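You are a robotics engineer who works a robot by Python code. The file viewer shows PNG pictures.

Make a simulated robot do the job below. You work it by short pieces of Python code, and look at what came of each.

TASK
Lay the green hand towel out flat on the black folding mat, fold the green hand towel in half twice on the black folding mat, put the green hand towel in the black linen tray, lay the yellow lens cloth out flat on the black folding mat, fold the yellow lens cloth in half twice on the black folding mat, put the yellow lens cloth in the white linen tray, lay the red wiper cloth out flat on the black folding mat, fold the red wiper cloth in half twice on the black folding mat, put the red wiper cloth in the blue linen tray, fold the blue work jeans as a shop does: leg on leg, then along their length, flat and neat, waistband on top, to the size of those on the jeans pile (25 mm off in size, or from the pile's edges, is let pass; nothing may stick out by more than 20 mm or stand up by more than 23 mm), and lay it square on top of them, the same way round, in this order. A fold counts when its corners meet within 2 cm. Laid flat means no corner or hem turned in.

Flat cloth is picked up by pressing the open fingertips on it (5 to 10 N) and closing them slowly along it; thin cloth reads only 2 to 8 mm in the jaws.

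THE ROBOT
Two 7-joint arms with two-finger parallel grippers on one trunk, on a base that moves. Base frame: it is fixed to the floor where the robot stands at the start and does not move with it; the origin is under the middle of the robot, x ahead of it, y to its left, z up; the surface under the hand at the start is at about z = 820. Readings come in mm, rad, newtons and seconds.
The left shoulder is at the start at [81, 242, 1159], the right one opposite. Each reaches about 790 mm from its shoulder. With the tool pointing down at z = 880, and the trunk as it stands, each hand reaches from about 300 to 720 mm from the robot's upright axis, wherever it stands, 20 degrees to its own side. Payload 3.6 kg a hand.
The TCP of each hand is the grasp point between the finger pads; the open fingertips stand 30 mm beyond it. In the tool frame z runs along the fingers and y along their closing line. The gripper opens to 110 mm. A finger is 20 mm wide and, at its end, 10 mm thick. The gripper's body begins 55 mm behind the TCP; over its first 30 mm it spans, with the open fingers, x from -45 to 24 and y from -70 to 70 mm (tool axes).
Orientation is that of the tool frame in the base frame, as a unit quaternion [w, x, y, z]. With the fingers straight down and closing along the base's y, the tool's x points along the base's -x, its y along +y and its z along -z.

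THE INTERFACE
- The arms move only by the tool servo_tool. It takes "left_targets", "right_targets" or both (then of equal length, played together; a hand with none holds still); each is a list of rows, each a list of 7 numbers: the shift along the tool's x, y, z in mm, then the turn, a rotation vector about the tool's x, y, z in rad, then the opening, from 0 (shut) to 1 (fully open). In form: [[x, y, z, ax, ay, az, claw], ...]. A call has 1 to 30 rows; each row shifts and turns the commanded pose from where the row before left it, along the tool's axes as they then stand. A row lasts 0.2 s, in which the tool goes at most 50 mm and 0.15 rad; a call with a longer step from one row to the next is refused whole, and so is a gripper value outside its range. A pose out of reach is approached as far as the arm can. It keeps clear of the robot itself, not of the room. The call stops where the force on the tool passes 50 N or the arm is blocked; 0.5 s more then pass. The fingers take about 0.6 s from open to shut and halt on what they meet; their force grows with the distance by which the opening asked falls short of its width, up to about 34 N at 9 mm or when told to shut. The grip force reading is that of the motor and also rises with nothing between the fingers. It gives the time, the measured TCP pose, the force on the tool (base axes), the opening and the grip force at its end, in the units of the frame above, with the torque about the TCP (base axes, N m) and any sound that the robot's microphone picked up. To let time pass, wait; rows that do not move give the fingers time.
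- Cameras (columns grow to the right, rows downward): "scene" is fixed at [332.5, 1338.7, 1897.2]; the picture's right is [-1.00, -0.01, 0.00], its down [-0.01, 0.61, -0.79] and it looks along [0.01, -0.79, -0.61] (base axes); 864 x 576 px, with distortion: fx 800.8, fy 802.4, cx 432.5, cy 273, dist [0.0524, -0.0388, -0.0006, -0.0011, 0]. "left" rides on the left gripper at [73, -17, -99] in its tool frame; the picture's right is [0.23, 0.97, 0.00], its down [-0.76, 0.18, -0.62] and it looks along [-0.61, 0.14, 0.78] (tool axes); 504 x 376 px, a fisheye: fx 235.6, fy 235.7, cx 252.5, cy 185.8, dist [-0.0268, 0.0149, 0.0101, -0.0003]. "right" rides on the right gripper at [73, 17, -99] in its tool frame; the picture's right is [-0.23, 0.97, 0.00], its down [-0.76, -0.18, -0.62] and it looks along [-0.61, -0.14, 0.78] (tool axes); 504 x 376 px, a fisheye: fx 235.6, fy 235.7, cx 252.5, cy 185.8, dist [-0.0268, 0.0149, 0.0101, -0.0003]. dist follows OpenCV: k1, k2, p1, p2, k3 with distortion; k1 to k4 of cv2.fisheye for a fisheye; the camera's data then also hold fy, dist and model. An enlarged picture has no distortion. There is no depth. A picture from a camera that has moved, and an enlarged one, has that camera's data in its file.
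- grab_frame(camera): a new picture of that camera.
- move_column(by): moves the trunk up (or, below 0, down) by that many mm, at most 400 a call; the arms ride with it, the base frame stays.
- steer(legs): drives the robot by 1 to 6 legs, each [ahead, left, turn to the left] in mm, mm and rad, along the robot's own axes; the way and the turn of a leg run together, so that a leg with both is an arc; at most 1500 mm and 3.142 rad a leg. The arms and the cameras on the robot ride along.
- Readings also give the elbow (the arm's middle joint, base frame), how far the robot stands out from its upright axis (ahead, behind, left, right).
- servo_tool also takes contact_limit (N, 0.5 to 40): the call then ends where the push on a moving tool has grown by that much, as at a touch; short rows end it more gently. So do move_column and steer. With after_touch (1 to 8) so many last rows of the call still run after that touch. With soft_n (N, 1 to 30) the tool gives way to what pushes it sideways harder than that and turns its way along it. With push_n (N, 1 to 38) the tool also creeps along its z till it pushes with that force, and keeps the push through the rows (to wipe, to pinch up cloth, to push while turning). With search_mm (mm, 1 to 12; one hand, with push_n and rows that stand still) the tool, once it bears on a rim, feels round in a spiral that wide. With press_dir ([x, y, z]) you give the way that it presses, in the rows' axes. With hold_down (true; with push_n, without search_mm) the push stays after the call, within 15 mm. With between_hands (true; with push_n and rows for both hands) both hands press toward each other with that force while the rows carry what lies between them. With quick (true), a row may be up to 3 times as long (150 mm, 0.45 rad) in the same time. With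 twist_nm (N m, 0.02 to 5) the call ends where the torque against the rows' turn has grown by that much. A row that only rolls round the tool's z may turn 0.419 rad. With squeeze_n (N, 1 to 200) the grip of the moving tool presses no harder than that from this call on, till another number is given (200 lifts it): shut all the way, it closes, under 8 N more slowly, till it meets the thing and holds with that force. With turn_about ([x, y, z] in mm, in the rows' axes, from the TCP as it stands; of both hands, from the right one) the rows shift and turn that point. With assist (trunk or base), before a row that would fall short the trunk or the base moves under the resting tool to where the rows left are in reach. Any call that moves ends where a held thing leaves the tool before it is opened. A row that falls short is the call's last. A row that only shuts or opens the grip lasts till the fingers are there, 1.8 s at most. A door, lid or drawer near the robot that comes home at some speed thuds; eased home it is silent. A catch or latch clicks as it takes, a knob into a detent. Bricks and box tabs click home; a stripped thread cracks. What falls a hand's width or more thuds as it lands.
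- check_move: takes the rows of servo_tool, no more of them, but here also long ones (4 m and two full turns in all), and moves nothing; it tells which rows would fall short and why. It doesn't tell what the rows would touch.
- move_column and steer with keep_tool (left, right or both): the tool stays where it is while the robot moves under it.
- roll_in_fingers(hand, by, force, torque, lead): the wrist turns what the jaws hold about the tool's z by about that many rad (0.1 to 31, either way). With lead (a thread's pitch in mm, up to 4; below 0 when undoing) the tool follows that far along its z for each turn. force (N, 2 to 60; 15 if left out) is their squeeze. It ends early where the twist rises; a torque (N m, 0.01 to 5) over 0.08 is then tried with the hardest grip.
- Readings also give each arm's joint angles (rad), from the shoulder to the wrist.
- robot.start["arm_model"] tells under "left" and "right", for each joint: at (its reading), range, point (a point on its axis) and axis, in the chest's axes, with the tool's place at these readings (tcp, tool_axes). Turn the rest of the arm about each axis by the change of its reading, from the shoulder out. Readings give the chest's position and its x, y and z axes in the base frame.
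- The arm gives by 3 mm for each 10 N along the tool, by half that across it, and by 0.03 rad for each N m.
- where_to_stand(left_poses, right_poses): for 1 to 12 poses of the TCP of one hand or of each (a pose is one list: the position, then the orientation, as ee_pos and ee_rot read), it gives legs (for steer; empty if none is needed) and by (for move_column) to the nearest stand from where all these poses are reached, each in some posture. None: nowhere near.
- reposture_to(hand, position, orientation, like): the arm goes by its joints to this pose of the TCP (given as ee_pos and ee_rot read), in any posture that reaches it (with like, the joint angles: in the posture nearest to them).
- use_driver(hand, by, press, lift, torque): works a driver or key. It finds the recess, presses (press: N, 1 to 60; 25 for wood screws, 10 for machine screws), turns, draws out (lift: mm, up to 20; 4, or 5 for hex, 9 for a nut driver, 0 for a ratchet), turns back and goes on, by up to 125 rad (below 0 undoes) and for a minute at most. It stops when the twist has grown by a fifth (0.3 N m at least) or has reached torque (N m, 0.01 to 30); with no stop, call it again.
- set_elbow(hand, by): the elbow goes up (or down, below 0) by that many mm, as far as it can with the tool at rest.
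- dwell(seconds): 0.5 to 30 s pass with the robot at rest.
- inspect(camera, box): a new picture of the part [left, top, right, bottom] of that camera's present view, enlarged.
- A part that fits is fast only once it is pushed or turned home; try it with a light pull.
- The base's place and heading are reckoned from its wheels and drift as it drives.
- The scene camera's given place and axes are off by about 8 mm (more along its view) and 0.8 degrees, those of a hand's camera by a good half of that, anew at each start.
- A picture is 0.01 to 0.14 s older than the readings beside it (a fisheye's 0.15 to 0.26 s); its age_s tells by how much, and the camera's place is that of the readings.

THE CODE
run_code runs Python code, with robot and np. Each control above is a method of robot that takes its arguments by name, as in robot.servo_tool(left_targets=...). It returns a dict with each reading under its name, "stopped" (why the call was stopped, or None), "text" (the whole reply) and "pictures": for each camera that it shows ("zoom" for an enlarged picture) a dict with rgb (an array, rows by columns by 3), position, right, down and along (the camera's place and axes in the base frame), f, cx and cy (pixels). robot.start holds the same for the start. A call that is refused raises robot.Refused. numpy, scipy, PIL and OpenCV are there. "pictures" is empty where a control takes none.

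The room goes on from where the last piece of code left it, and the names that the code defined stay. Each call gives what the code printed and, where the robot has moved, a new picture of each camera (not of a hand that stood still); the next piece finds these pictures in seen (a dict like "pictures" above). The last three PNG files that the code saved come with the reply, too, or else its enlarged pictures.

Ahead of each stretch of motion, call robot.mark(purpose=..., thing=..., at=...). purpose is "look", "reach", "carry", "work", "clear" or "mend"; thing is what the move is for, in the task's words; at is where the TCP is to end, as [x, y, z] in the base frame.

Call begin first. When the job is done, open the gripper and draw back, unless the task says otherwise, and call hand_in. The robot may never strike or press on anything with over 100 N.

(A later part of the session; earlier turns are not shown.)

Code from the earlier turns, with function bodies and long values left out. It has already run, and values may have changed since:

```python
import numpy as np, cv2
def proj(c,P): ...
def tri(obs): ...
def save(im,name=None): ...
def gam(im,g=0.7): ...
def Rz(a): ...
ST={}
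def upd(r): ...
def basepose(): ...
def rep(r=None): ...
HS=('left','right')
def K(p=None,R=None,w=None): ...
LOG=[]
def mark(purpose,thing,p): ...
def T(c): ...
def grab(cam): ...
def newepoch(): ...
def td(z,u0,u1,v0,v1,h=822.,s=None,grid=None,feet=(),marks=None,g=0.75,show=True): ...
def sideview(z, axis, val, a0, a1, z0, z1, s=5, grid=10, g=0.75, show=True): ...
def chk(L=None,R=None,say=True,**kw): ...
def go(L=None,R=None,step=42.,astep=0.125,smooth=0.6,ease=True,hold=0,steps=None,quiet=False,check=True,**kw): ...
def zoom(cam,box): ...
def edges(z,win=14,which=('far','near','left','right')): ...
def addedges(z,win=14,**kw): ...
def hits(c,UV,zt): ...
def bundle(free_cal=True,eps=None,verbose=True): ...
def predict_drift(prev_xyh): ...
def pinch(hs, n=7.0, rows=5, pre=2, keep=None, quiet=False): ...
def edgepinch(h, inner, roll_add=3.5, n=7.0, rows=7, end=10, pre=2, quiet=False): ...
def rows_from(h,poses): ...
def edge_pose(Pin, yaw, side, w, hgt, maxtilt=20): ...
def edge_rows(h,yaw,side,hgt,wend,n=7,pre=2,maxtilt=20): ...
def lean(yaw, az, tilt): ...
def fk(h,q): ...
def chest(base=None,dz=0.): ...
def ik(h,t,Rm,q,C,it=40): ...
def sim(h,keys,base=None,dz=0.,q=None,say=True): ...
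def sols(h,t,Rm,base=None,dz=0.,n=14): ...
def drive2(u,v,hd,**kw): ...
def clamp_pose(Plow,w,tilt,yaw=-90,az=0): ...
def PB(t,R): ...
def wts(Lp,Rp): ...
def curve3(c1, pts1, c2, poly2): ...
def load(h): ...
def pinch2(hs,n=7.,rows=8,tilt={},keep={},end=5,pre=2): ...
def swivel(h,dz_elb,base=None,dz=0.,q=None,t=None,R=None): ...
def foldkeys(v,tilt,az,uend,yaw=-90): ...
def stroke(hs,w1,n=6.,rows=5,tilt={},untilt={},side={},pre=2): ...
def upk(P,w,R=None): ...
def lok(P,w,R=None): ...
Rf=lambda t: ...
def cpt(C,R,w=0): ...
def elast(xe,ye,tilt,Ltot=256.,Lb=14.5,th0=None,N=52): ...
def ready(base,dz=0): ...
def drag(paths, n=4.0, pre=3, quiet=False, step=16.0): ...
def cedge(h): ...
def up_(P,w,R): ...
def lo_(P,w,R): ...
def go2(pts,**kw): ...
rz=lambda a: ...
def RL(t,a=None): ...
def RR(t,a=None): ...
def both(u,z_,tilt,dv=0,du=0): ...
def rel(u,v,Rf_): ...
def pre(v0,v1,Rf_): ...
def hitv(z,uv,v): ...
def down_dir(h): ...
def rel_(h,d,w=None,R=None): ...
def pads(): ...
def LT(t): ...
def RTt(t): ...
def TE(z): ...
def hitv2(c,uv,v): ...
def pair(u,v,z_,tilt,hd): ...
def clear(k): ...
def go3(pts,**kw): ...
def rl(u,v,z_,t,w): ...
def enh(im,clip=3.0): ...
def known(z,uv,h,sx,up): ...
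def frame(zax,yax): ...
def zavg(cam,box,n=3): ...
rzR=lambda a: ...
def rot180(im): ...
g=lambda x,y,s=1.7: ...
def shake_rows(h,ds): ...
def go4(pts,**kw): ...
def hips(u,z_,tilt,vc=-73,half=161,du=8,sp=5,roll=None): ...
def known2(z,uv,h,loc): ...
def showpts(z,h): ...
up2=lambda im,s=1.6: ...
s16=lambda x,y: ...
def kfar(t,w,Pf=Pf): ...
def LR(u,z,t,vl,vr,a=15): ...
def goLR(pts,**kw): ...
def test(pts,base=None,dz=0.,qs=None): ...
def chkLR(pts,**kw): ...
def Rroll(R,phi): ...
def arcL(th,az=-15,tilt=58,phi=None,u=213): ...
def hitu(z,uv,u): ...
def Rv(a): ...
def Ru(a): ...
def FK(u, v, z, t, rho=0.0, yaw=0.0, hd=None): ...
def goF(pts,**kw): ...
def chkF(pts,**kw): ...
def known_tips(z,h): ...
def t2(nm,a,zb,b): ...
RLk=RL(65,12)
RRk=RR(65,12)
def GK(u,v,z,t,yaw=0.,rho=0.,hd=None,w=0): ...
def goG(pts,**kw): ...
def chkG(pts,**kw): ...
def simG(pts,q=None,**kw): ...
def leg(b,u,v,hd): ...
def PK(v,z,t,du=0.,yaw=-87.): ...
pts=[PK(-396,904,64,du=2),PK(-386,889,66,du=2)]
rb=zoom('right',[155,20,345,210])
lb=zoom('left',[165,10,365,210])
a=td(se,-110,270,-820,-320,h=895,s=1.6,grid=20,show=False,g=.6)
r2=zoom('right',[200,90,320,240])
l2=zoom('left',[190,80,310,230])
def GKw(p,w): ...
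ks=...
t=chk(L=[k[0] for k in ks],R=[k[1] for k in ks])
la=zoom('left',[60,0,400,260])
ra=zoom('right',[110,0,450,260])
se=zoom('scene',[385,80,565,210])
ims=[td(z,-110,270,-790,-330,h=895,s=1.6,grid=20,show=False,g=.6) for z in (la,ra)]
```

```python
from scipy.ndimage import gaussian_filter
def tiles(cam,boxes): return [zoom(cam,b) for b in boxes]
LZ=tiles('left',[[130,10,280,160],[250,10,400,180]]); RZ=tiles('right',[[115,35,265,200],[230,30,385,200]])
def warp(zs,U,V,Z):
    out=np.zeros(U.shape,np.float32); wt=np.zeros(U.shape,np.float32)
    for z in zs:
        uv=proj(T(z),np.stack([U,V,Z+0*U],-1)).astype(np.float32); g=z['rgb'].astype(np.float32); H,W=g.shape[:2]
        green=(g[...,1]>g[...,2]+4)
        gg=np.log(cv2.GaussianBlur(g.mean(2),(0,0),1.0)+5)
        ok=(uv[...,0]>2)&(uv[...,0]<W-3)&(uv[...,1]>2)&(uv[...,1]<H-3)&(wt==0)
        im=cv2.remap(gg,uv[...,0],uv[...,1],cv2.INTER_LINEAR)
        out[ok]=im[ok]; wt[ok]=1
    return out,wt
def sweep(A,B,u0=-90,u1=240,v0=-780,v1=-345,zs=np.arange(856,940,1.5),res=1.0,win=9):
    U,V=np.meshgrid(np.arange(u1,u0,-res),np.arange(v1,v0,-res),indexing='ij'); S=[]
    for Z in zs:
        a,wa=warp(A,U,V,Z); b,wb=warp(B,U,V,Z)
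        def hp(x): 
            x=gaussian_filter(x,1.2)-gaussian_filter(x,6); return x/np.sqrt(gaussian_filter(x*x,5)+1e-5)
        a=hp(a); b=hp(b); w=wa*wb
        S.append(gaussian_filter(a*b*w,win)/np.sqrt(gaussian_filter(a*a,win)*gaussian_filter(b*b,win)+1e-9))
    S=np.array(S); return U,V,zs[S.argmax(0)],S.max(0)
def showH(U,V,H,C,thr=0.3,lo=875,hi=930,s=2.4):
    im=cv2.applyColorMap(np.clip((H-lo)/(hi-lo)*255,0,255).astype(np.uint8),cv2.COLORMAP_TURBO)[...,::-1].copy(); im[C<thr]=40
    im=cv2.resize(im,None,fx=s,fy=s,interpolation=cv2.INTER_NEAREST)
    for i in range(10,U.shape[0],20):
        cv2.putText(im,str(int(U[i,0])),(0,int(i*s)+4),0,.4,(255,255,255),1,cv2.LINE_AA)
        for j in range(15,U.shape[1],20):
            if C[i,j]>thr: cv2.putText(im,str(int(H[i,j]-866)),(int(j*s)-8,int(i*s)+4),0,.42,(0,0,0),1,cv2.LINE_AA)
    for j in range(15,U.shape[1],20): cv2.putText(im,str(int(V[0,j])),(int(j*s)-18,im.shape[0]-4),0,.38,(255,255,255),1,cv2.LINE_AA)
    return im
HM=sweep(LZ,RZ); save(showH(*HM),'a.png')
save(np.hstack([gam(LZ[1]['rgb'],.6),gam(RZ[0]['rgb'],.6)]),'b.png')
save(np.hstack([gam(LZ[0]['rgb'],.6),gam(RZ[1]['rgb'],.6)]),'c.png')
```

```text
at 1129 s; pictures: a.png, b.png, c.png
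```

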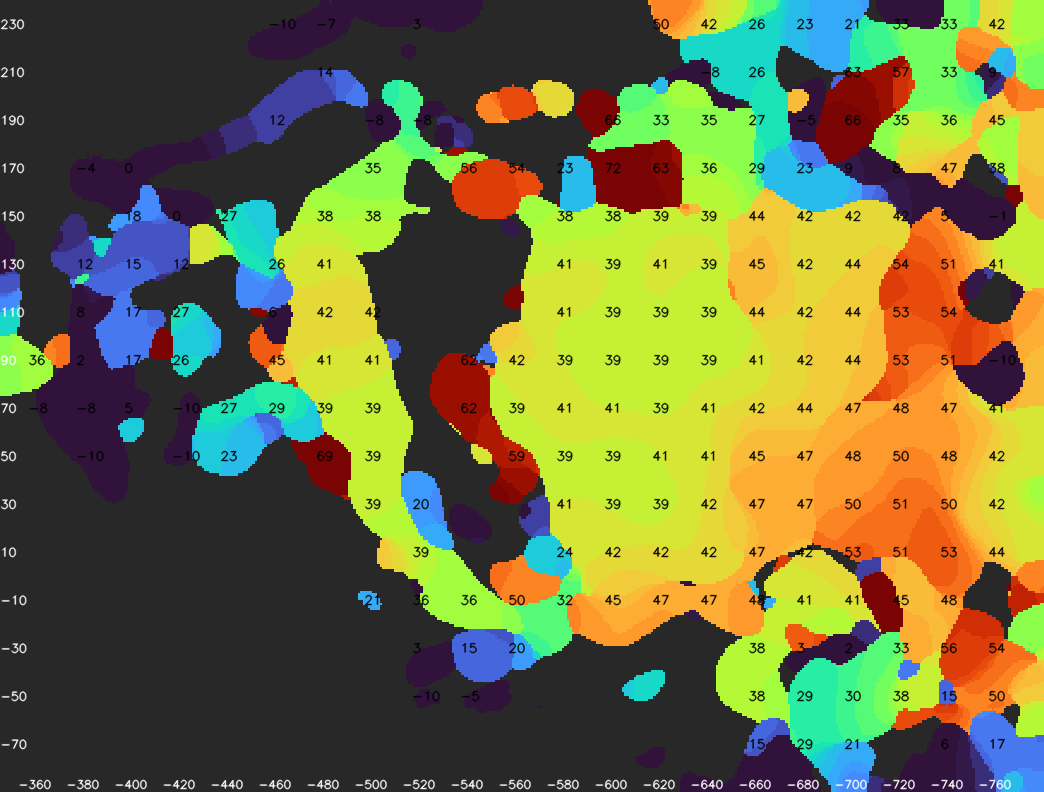

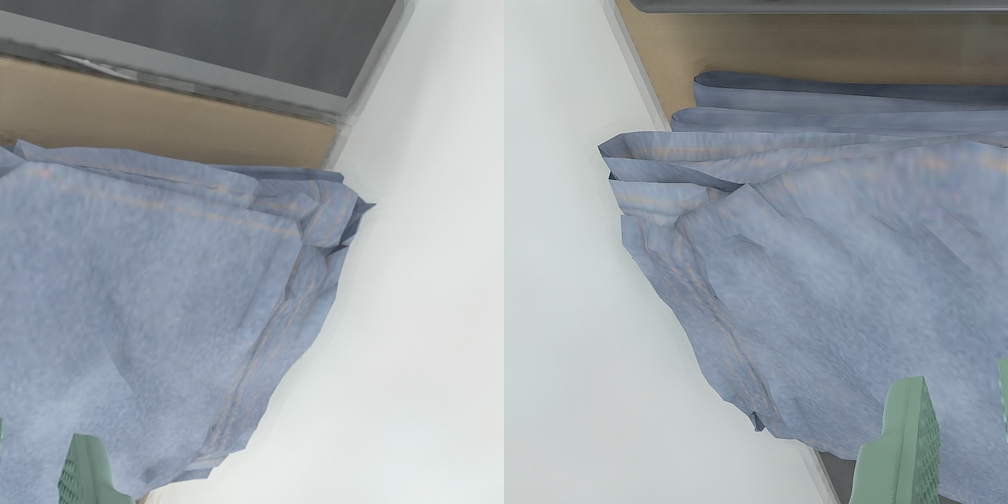

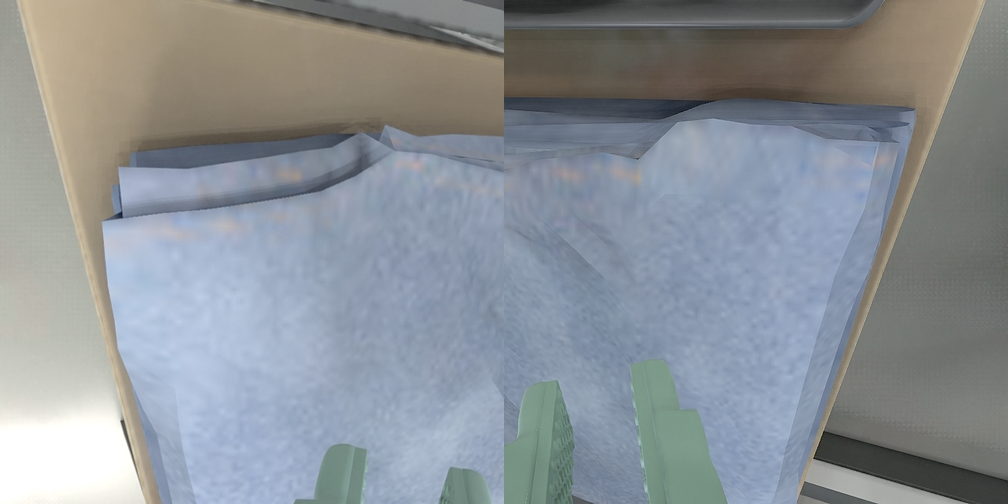

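```python
def HK(h,u,v,z,t=14,w=0):
    R=Rz(np.radians(-88))@Rv(65-t)@(RLk if h=='left' else RRk); return K((u,v,z),R,w)
kl=[HK('left',140,-555,1005,16)]; kr=[HK('right',5,-560,1005,16)]
t=chk(L=kl,R=kr)
q=[sim(h,k,say=False)[0] for h,k in zip(HS,(kl,kr))]
for h,qq,u in zip(HS,q,(128,14)):
    sim(h,[HK(h,u,-615,1005,16),HK(h,u,-718,950),HK(h,u,-718,885),HK(h,u+55,-718,885),HK(h,u-40,-718,885)],base=(14,-58,-90),dz=-300,q=qq)
```

```text
5 rows; every row is in reach
[ 128. -615. 1005.] err 0 [ 1.64  0.65 -1.28  1.89  1.87 -1.83  0.12] elbow [ 422. -430. 1155.] wrist [ 167. -556. 1213.]
[ 128. -718.  950.] err 0 [ 1.55  0.44 -1.23  1.34  1.74 -1.72 -0.29] elbow [ 361. -454. 1124.] wrist [ 168. -666. 1160.]
[ 128. -718.  885.] err 0 [ 1.44  0.42 -1.24  1.28  1.6  -1.58 -0.38] elbow [ 355. -446. 1091.] wrist [ 168. -666. 1095.]
[ 183. -718.  885.] err 0 [ 1.41  0.54 -1.2   1.32  1.64 -1.57 -0.47] elbow [ 391. -430. 1092.] wrist [ 223. -666. 1095.]
[  88. -718.  885.] err 0 [ 1.45  0.32 -1.26  1.23  1.58 -1.58 -0.33] elbow [ 326. -455. 1092.] wrist [ 128. -666. 1095.]
[  14. -615. 1005.] err 0 [ 1.65  0.31 -1.29  1.7   1.82 -1.89  0.21] elbow [-297. -469. 1148.] wrist [ -29. -559. 1213.]
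[  14. -718.  950.] err 0 [ 1.56  0.12 -1.2   1.11  1.66 -1.73 -0.28] elbow [-238. -472. 1123.] wrist [ -29. -669. 1160.]
[  14. -718.  885.] err 0 [ 1.46  0.1  -1.23  1.04  1.53 -1.59 -0.38] elbow [-232. -462. 1091.] wrist [ -29. -669. 1095.]
[  69. -718.  885.] err 0 [ 1.49 -0.08 -1.24  0.84  1.49 -1.55 -0.4 ] elbow [-176. -461. 1101.] wrist [  26. -669. 1095.]
[ -26. -718.  885.] err 0 [ 1.44  0.21 -1.21  1.15  1.55 -1.61 -0.39] elbow [-267. -458. 1086.] wrist [ -69. -669. 1095.]
at 1129 s; pictures: scene
```

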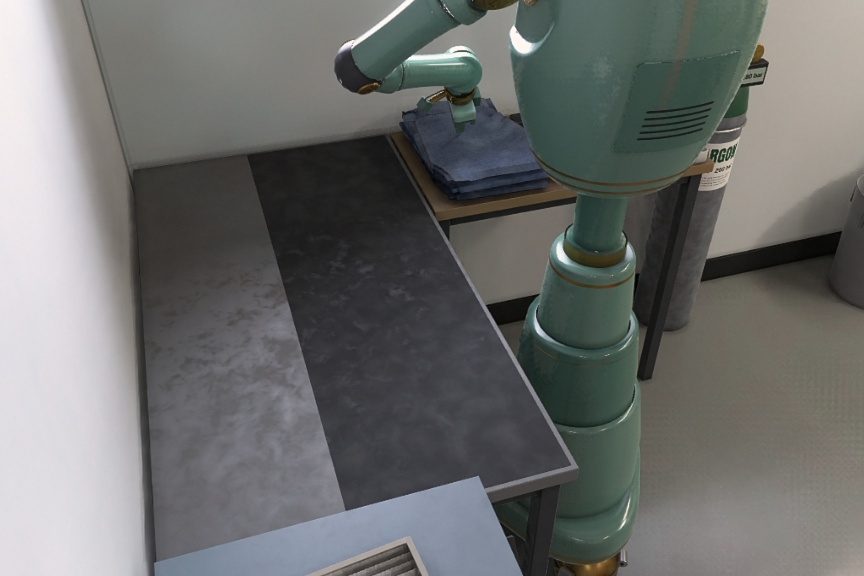

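```python
mark('reach','blue work jeans',(70,-718,935))
go(L=kl,R=kr,quiet=True)
b=basepose(); prev=list(ST['robot x, y, heading'])
r=upd(robot.steer(legs=[[60.,0.,0.]])); LOG.append(r['text']); newepoch(); predict_drift(prev); print(r['stopped'])
r=upd(robot.move_column(by=-300,keep_tool='both')); LOG.append(r['text']); rep(r)
gl=grab('left'); gr=grab('right')
def boxof(g,pts,m=6):
    uv=proj(T(g),np.array(pts,float)); lo=np.clip(uv.min(0)-m,0,[495,367]); hi=np.clip(uv.max(0)+m,lo+8,[504,376]); return [*lo,*hi]
def farviews():
    out=[]
    for cam in HS:
        g=grab(cam); zs=[]
        for ua,ub in ((-60,90),(80,230)):
            for va,vb in ((-760,-640),):
                zs.append(zoom(cam,boxof(g,[(u,v,z) for u in (ua,ub) for v in (va,vb) for z in (880,925)])))
        out.append(zs)
    return out
LZ,RZ=farviews()
ims=[td(z,-110,270,-790,-480,h=912,s=2,grid=20,show=False,g=.6) for z in (gl,gr)]
save(np.hstack(ims),'c.png')
```

```text
None
L tip [ 142.5 -615.4 1004.1] z-ax [-0.18 -0.27 -0.95] yaw 177 w 0.0 F [ 1.1 -0.1  0.1] grip 26.2 elb [ 414. -395. 1149.]
R tip [   6.4 -617.6 1004.3] z-ax [ 0.19 -0.26 -0.95] yaw 7 w 0.0 F [-0.3 -0.1 -0.1] grip 26.7 elb [-284. -431. 1142.]
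t 1137.1 base [ 15.863 -61.364  -1.576]
at 1137 s; pictures: scene, right, left, c.png
```

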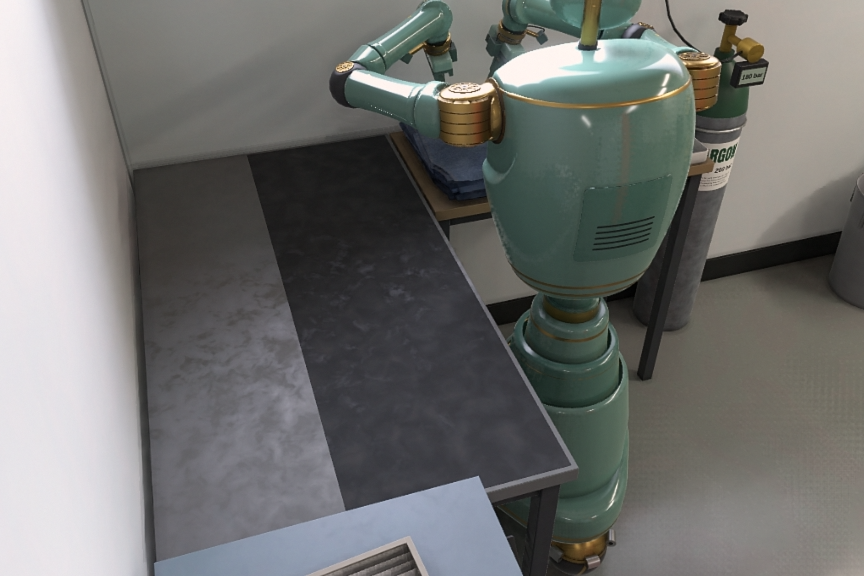

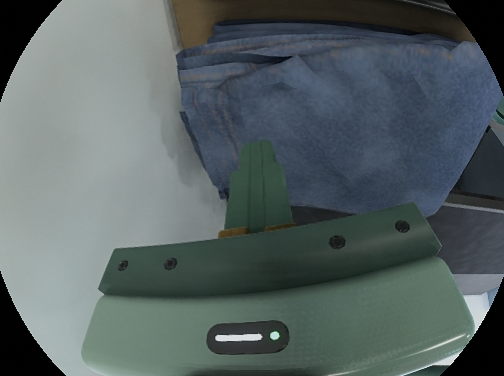

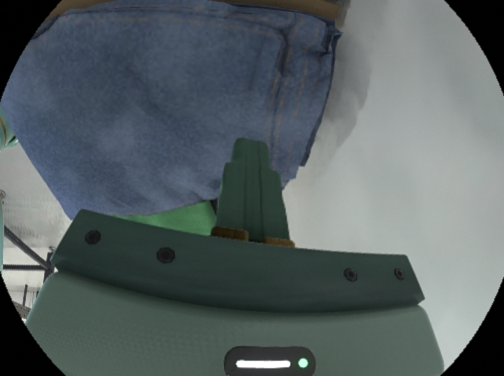

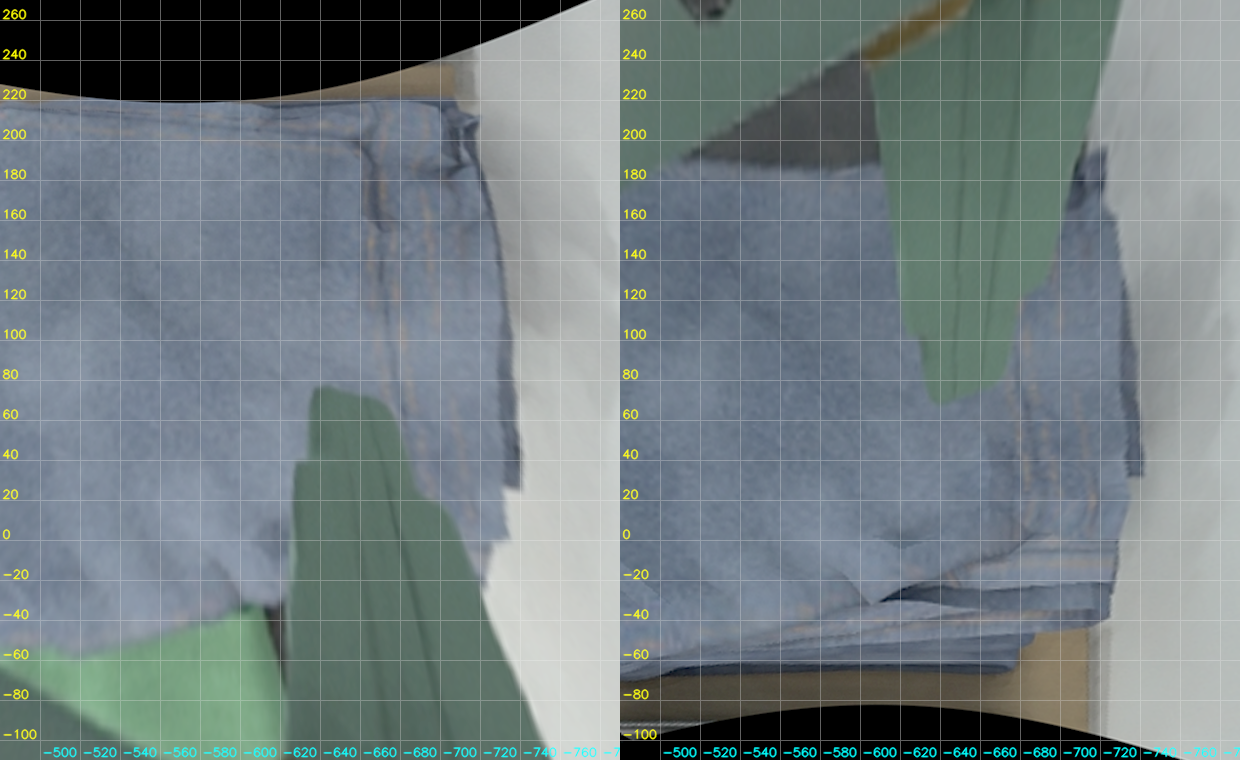

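```python
kl=[HK('left',132,-690,965),HK('left',128,-714,932)]; kr=[HK('right',12,-692,965),HK('right',15,-716,932)]
t=chk(L=kl+[HK('left',128,-716,884)],R=kr+[HK('right',15,-718,884)])
if 'every row' in t:
    go(L=kl,R=kr,step=30,quiet=True)
    mark('work','blue work jeans',(70,-717,886))
    r=go(L=[HK('left',128,-716,884)],R=[HK('right',15,-718,884)],step=6,ease=False,contact_limit=10)
```

```text
6 rows; every row is in reach
NOTE: stopped in row 9 (left hand): the force on the tool changed by as much as was asked; the commanded pose now lies on the row's line, as far along as the tool got
STOPPED: stopped in row 9 (left hand): the force on the tool changed by as much as was asked; the commanded pose now lies on the row's line, as far along as the tool got
L tip [ 127.3 -717.2  898. ] z-ax [-0.18 -0.24 -0.95] yaw 177 w 0.0 F [-1.4 -1.1  5.2] grip 26.3 elb [ 326. -423. 1103.]
R tip [  13.1 -717.8  894.5] z-ax [ 0.2  -0.22 -0.95] yaw 7 w 0.0 F [-0.1 -0.5  2.2] grip 27.1 elb [-189. -430. 1106.]
t 1141.3 base [ 15.863 -61.364  -1.576]
at 1141 s; pictures: scene, right, left
```

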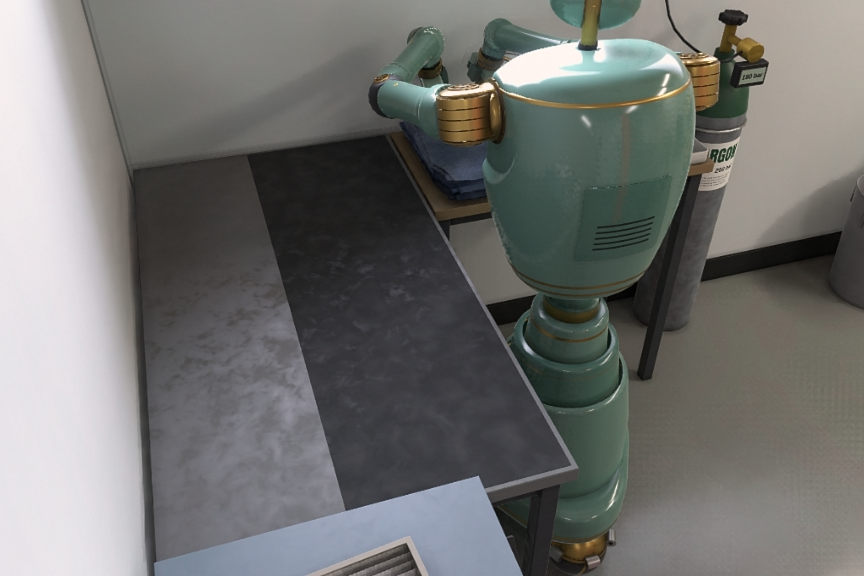

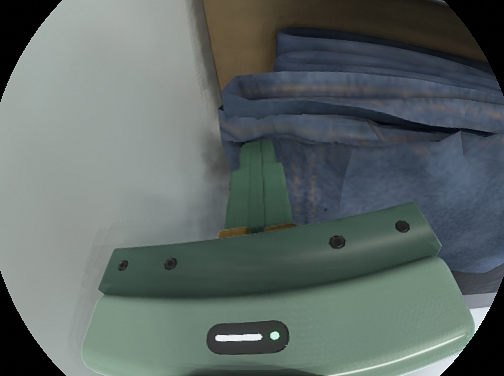

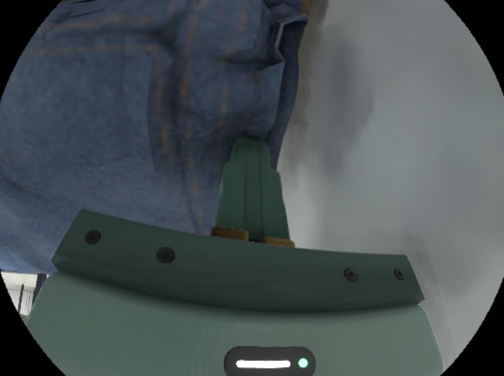

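```python
go(L=[HK('left',128,-716,894)],R=[HK('right',15,-717,890)],step=5,ease=False,hold=2)
go(L=[HK('left',128,-715,925),HK('left',160,-700,975)],R=[HK('right',15,-716,925),HK('right',45,-703,975)],step=25)
gl=grab('left'); gr=grab('right')
ims=[td(z,-110,270,-790,-520,h=912,s=2.2,grid=20,show=False,g=.6) for z in (gl,gr)]
save(np.hstack(ims),'c.png')
```

```text
L tip [ 126.6 -716.1  895.7] z-ax [-0.18 -0.24 -0.95] yaw 177 w 0.0 F [-1.4 -1.1  8.9] grip 26.0 elb [ 325. -424. 1101.]
R tip [  15.4 -716.7  891.1] z-ax [ 0.19 -0.23 -0.96] yaw 7 w 0.0 F [-0.2 -1.2  6.9] grip 26.4 elb [-187. -429. 1105.]
t 1142.2 base [ 15.863 -61.364  -1.576]
L tip [ 159.1 -699.7  970.4] z-ax [-0.18 -0.23 -0.96] yaw 177 w 0.0 F [-0.9  0.5 -0.2] grip 26.0 elb [ 365. -418. 1133.]
R tip [  44.9 -703.4  972.8] z-ax [ 0.19 -0.22 -0.96] yaw 7 w 0.0 F [ 0.2 -0.3 -0.5] grip 26.5 elb [-182. -433. 1141.]
t 1144.2 base [ 15.863 -61.364  -1.576]
at 1144 s; pictures: scene, right, left, c.png
```

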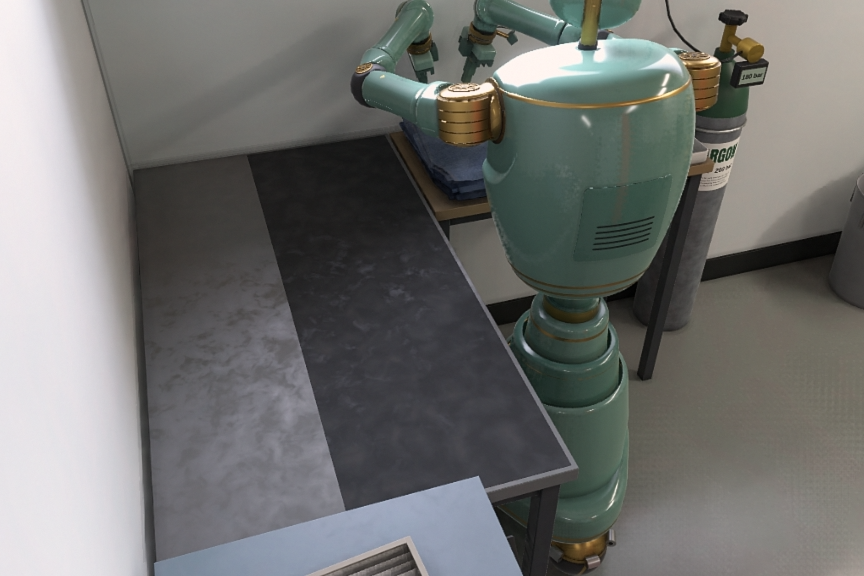

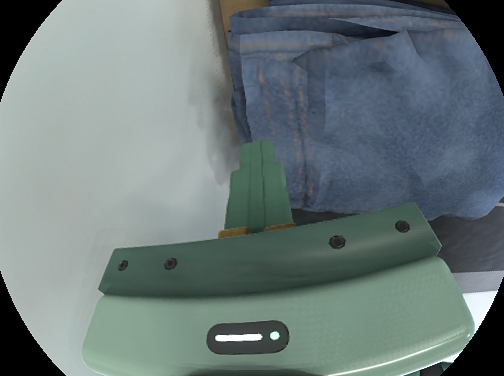

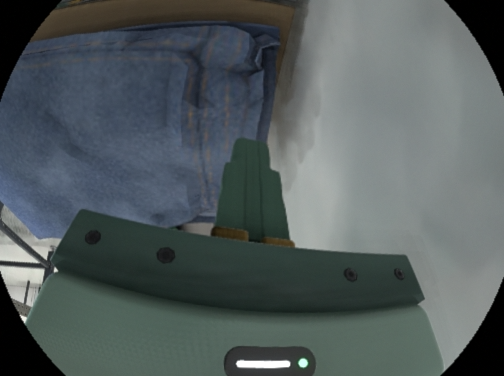

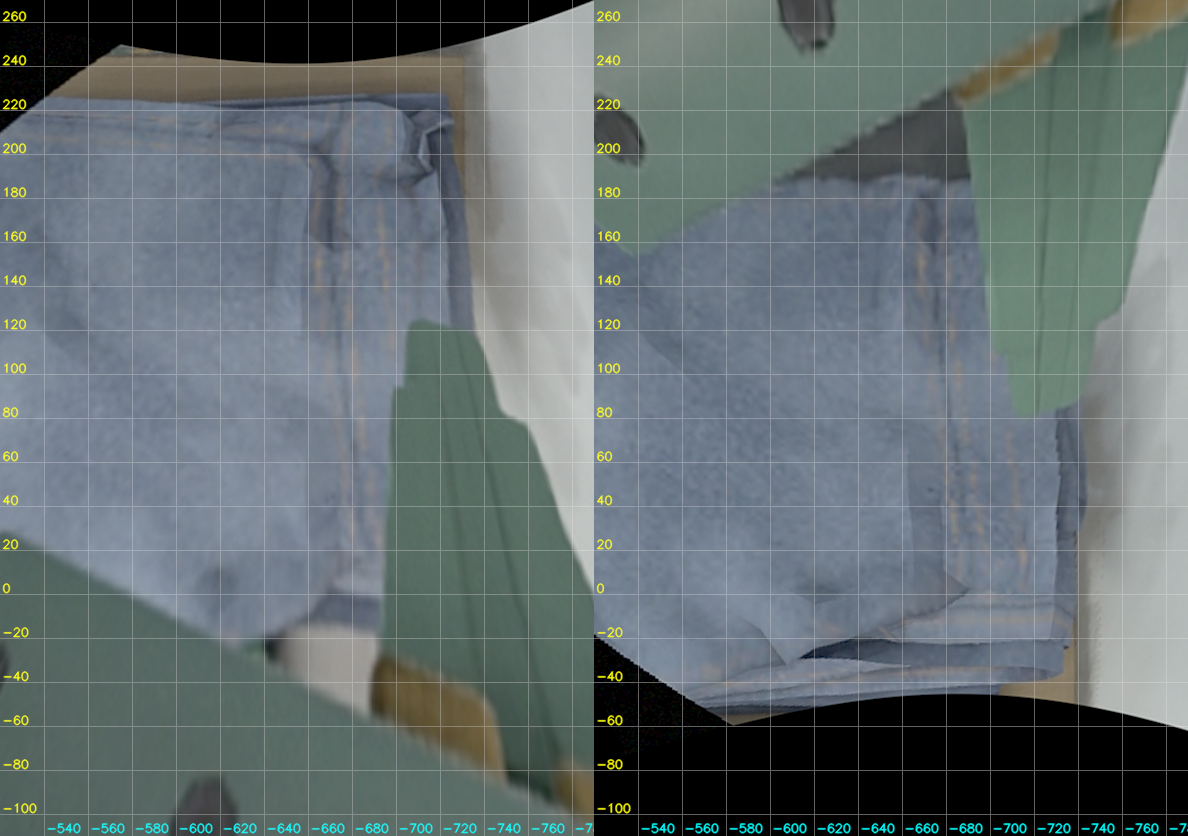

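```python
def farviews(vs=((-760,-600),),us=((-60,90),(80,230))):
    out=[]
    for cam in HS:
        g=grab(cam); zs=[]
        for ua,ub in us:
            for va,vb in vs:
                zs.append(zoom(cam,boxof(g,[(u,v,z) for u in (ua,ub) for v in (va,vb) for z in (890,920)])))
        out.append(zs)
    return out
LZ1,RZ1=farviews()
HM1=sweep(LZ1,RZ1,u0=-60,u1=240,v0=-765,v1=-585,zs=np.arange(880,935,1.0),win=6); save(showH(*HM1,s=2.8),'a.png')
```

```text
at 1144 s; pictures: a.png
```

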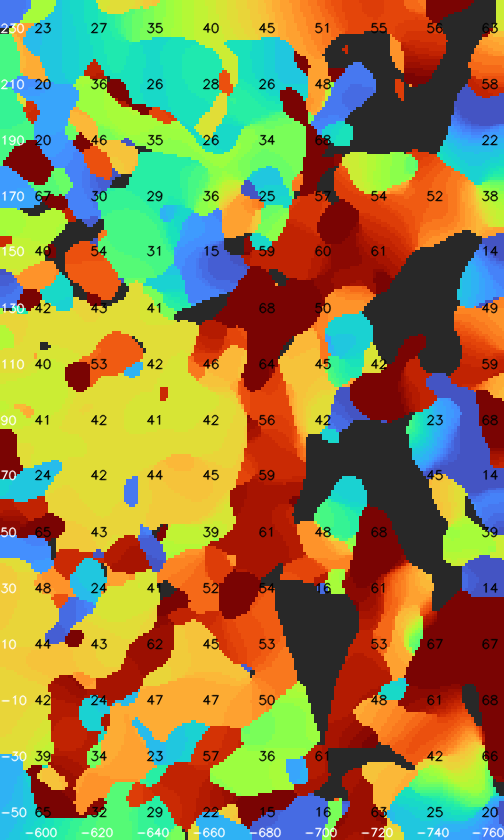

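```python
kl=[HK('left',176,-710,935),HK('left',176,-711,915)]; kr=[HK('right',68,-714,935),HK('right',68,-716,915)]
t=chk(L=kl+[HK('left',176,-711,892)],R=kr+[HK('right',68,-717,893)])
if 'every row' in t:
    mark('work','blue work jeans',(120,-714,893))
    r=go(L=kl+[HK('left',176,-711,892)],R=kr+[HK('right',68,-717,893)],steps=[25,15,6],hold=2)
    mark('clear','blue work jeans',(75,-500,1040))
    kl=[HK('left',176,-710,935),HK('left',175,-620,1010,22,10),HK('left',165,-500,1040,38,20)]; kr=[HK('right',68,-715,935),HK('right',40,-622,1010,22,10),HK('right',-15,-505,1040,38,20)]
    t=chk(L=kl,R=kr)
    if 'every row' in t: go(L=kl,R=kr,steps=[20,35,35],hold=1)
LZ2,RZ2=farviews(vs=((-760,-600),(-620,-480)))
HM2=sweep(LZ2,RZ2,u0=-80,u1=240,v0=-765,v1=-485,zs=np.arange(880,935,1.0),win=8); save(showH(*HM2,s=2.8),'a.png')
```

```text
4 rows; every row is in reach
L tip [ 178.2 -711.1  894. ] z-ax [-0.18 -0.23 -0.96] yaw 177 w 0.0 F [ 0.1 -0.1  1. ] grip 26.5 elb [ 362. -408. 1094.]
R tip [  69.  -716.5  896.8] z-ax [ 0.2  -0.22 -0.95] yaw 7 w 0.0 F [-1.1  0.8  8.2] grip 26.9 elb [-111. -412. 1139.]
t 1146.7 base [ 15.863 -61.364  -1.576]
9 rows; every row is in reach
L tip [ 164.5 -498.7 1038.4] z-ax [-0.16 -0.61 -0.78] yaw 176 w 19.8 F [0.5 0.7 0.1] grip 0.1 elb [ 484. -342. 1150.]
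R tip [ -13.5 -504.8 1036.3] z-ax [ 0.21 -0.59 -0.78] yaw 9 w 19.8 F [-0.6  0.7 -0.1] grip 0.0 elb [-340. -419. 1156.]
t 1149.9 base [ 15.863 -61.364  -1.576]
at 1150 s; pictures: scene, right, left, a.png
```

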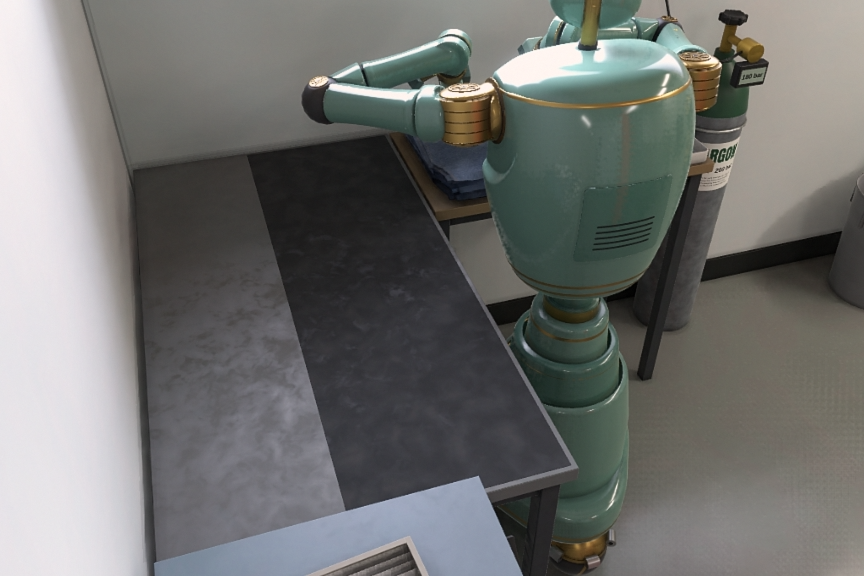

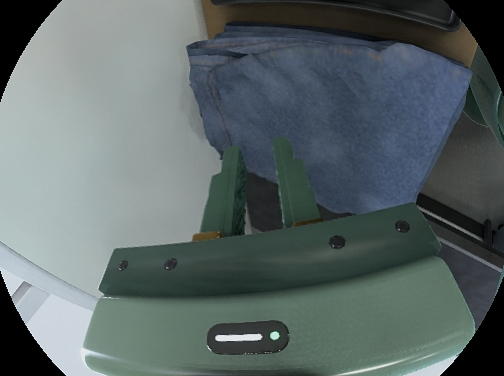

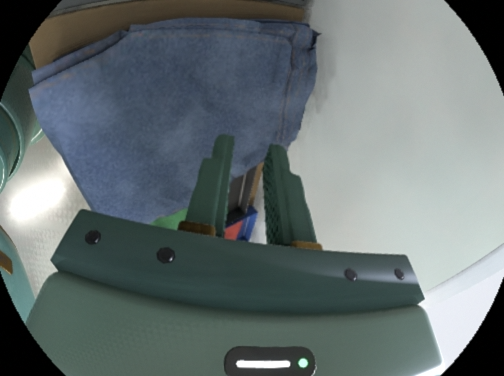

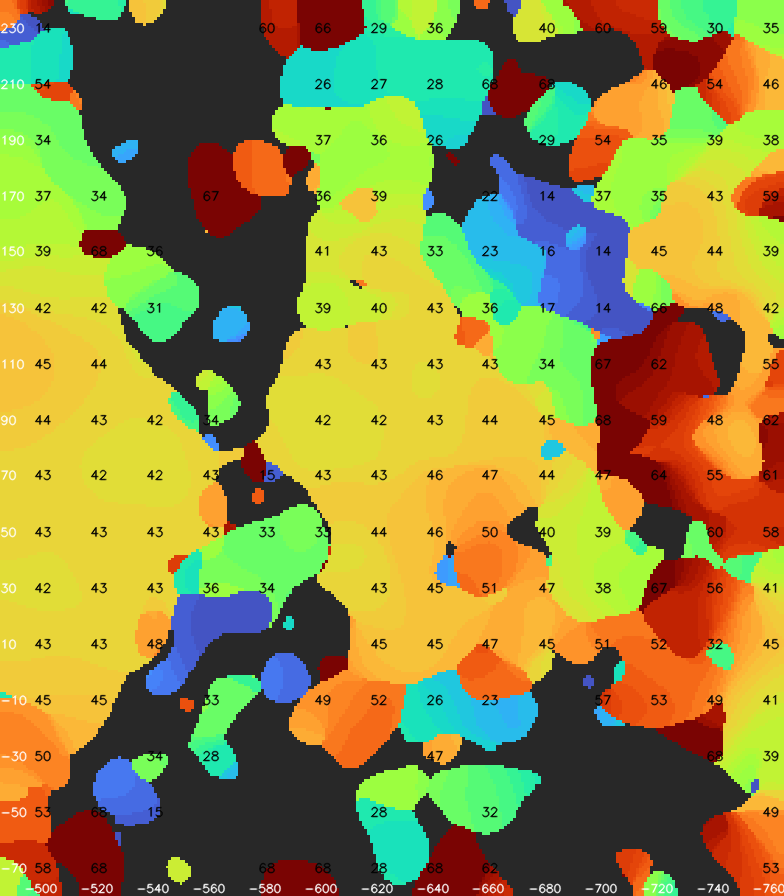

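```python
mark('clear','blue work jeans',(75,-385,1040))
prev=list(ST['robot x, y, heading'])
r=upd(robot.steer(legs=[[-115.,0.,0.]])); LOG.append(r['text']); newepoch(); predict_drift(prev); rep(r)
LZ3,RZ3=farviews(vs=((-760,-600),(-620,-480),(-500,-350)),us=((-80,90),(80,230)))
HM3=sweep(LZ3,RZ3,u0=-80,u1=240,v0=-765,v1=-345,zs=np.arange(874,935,1.0),win=8); save(showH(*HM3,s=2.4),'a.png')
gl=grab('left'); gr=grab('right')
la=zoom('left',boxof(gl,[(u,v,z) for u in (-60,230) for v in (-760,-640) for z in (870,930)])); ra=zoom('right',boxof(gr,[(u,v,z) for u in (-60,230) for v in (-760,-640) for z in (870,930)]))
save(np.hstack([gam(la['rgb'],.6),gam(ra['rgb'],.6)]),'b.png')
```

```text
L tip [ 164.2 -384.  1038.4] z-ax [-0.16 -0.61 -0.78] yaw 176 w 19.8 F [-0.4  0.7  0.2] grip 0.0 elb [ 484. -223. 1150.]
R tip [ -13.5 -388.7 1037.1] z-ax [ 0.21 -0.59 -0.78] yaw 9 w 19.8 F [0.5 0.5 0.2] grip 0.0 elb [-341. -301. 1157.]
t 1151.4 base [13.541 55.152 -1.573]
at 1151 s; pictures: scene, right, left, a.png, b.png
```

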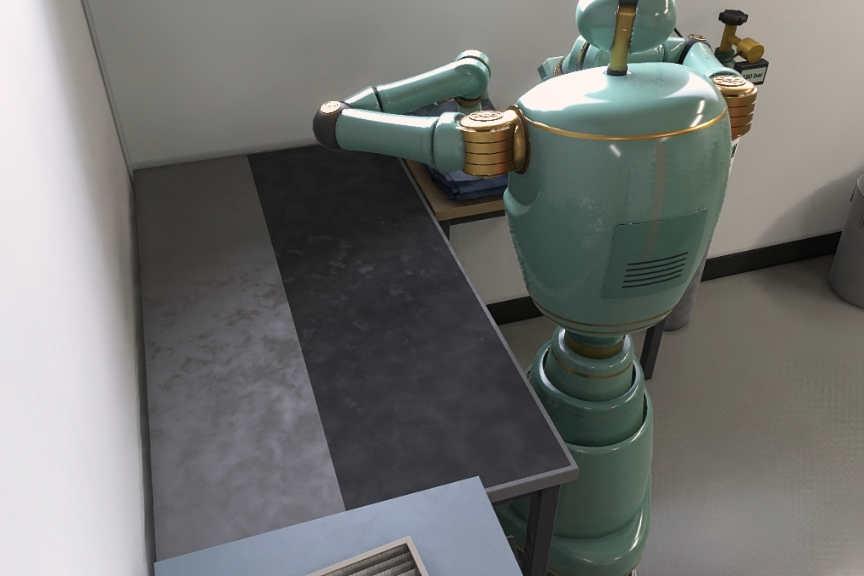

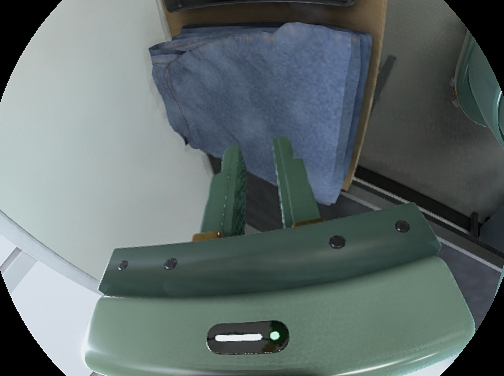

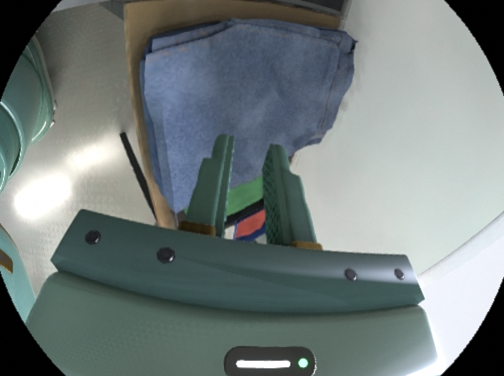

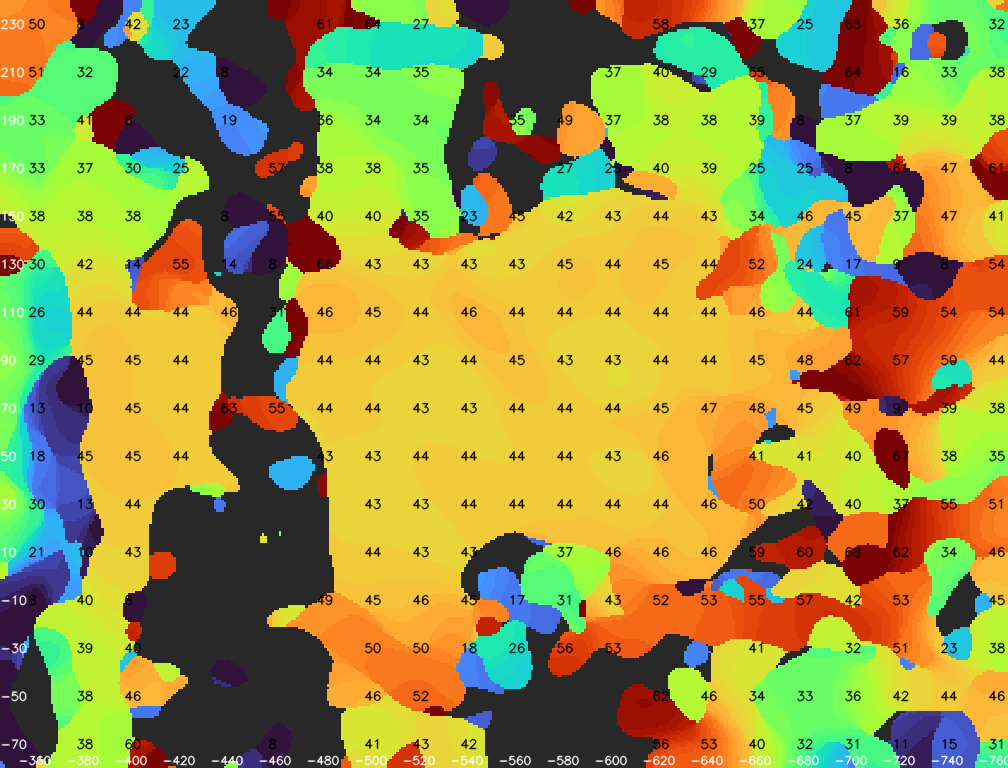

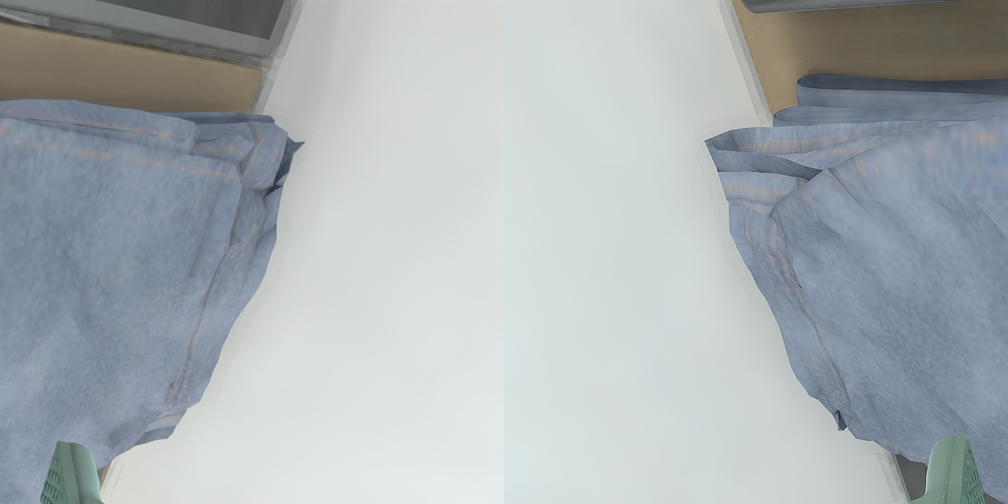

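```python
def silhouette(z,side):
    g=z['rgb'].astype(float); m=(g[...,2]-g[...,0]>14)&(g[...,2]-g[...,1]>6); out=[]
    for y in range(120,440,14):
        xs=np.where(m[y])[0]
        if len(xs): out.append((xs.max() if side>0 else xs.min(),y))
    return out
ue=[-40,0,40,80,125,170,210]; ve=[-730,-730,-731,-731,-726,-722,-724]
for z,s in ((la,1),(ra,-1)):
    o=[]
    for uv in silhouette(z,s):
        P=hitv(z,uv,-728)
        for i in range(4): P=hitv(z,uv,np.interp(P[0],ue,ve))
        if -45<P[0]<215: o.append((int(P[0]),int(P[2]-866)))
    print(z['cam'],o)
ims=[td(z,-110,270,-790,-330,h=900,s=1.6,grid=20,show=False,g=.6) for z in (gl,gr)]
save(np.hstack(ims),'a.png')
l2=zoom('left',[125,10,265,200]); r2=zoom('right',[265,10,395,215]); save(np.hstack([gam(l2['rgb'],.6),gam(r2['rgb'],.6)]),'b.png')
```

```text
left [(212, 22), (207, 34), (199, 34), (191, 36), (183, 38), (175, 41), (167, 43), (159, 48), (150, 51), (141, 52), (131, 54), (120, 54), (107, 51), (93, 48), (79, 45), (67, 46), (54, 48), (40, 49), (26, 50), (11, 50), (-11, 42), (-30, 39)]
right [(-32, -18), (-35, 25), (-30, 37), (-22, 37), (-14, 38), (1, 14), (2, 40), (9, 45), (17, 49), (27, 49), (38, 48), (49, 47), (60, 46), (73, 44), (85, 44), (97, 45), (108, 48), (120, 51), (132, 53), (148, 51), (168, 43), (191, 35), (210, 34)]
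at 1151 s; pictures: a.png, b.png
```

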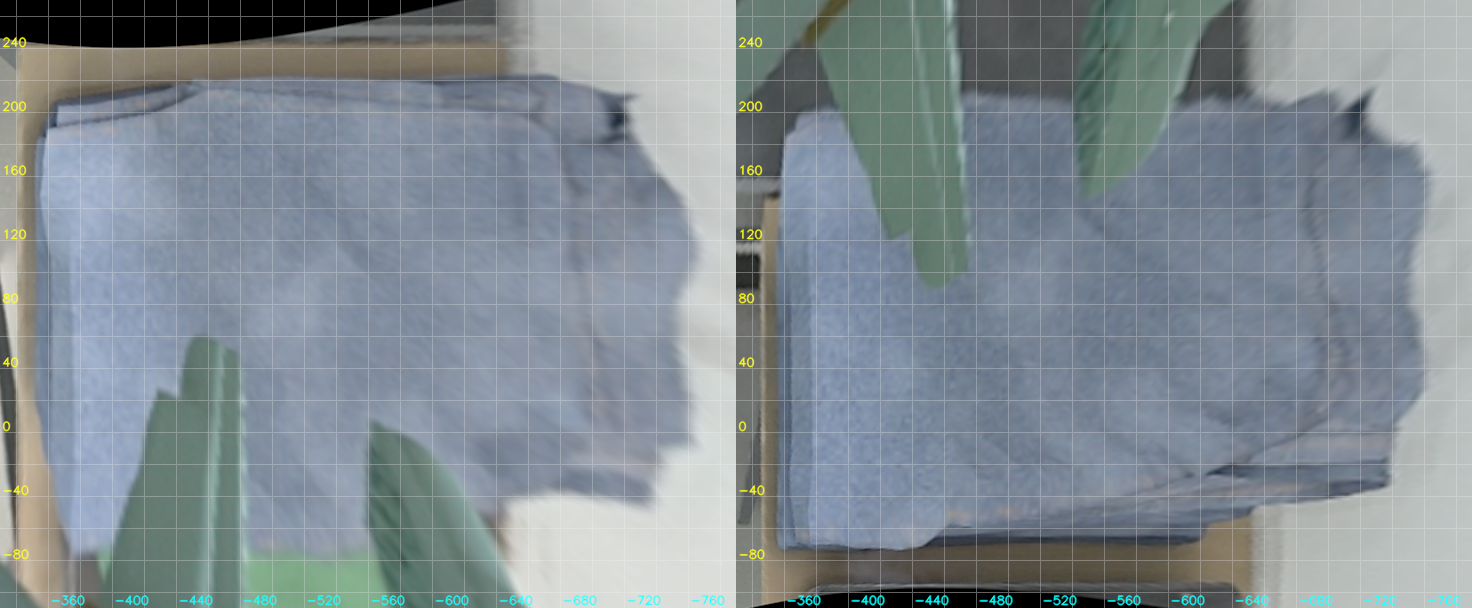

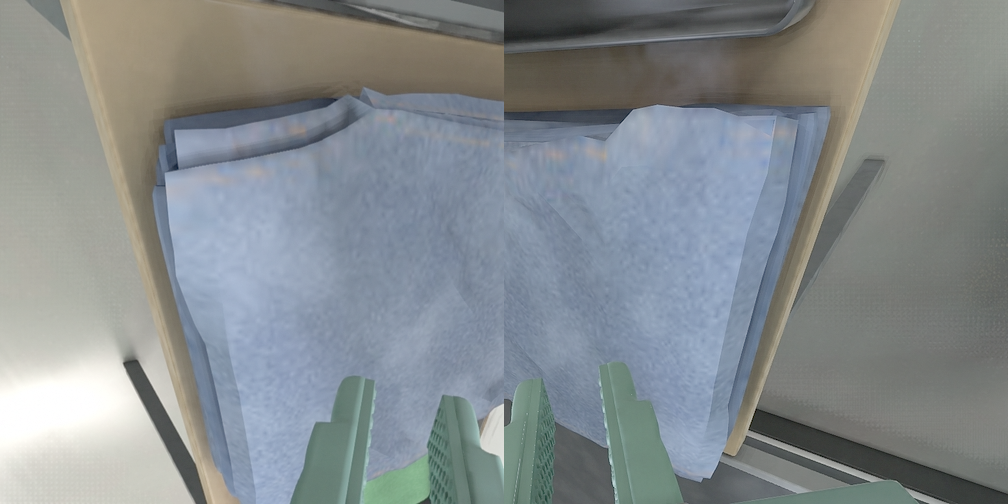

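```python
mark('clear','blue work jeans',(0,-270,1090))
kl=[HK('left',185,-385,1090,42,110)]; kr=[HK('right',-50,-390,1090,42,110)]
t=chk(L=kl,R=kr)
if 'every row' in t: go(L=kl,R=kr,step=30,quiet=True)
prev=list(ST['robot x, y, heading'])
r=upd(robot.steer(legs=[[-120.,-130.,0.]])); LOG.append(r['text']); newepoch(); predict_drift(prev); rep(r)
gl=grab('left'); gr=grab('right')
ims=[td(z,-560,270,-790,-330,h=850,s=1.1,grid=50,show=False,g=.6) for z in (gl,gr)]
save(np.hstack(ims),'a.png')
se=zoom('scene',[380,70,600,225]); save(gam(se['rgb'],.6),'b.png')
```

```text
3 rows; left hand would fall short: row 2 (row 2: joint 4 at its end (1 is at the shoulder); short by 9.0 mm and 0.017 rad; the last pose is in reach with the trunk moved by -50.0 mm; with assist the robot looks for a place from which the rows are in reach)
L tip [  32.2 -263.6 1037. ] z-ax [-0.17 -0.61 -0.78] yaw 176 w 19.8 F [-0.4 -0.6  0.1] grip 0.0 elb [ 354. -102. 1150.]
R tip [-145.7 -269.8 1036.7] z-ax [ 0.21 -0.59 -0.78] yaw 8 w 19.8 F [ 0.3 -0.1  0.2] grip 0.0 elb [-473. -184. 1157.]
t 1153.4 base [-116.477  176.666   -1.573]
at 1153 s; pictures: scene, right, left, a.png, b.png
```

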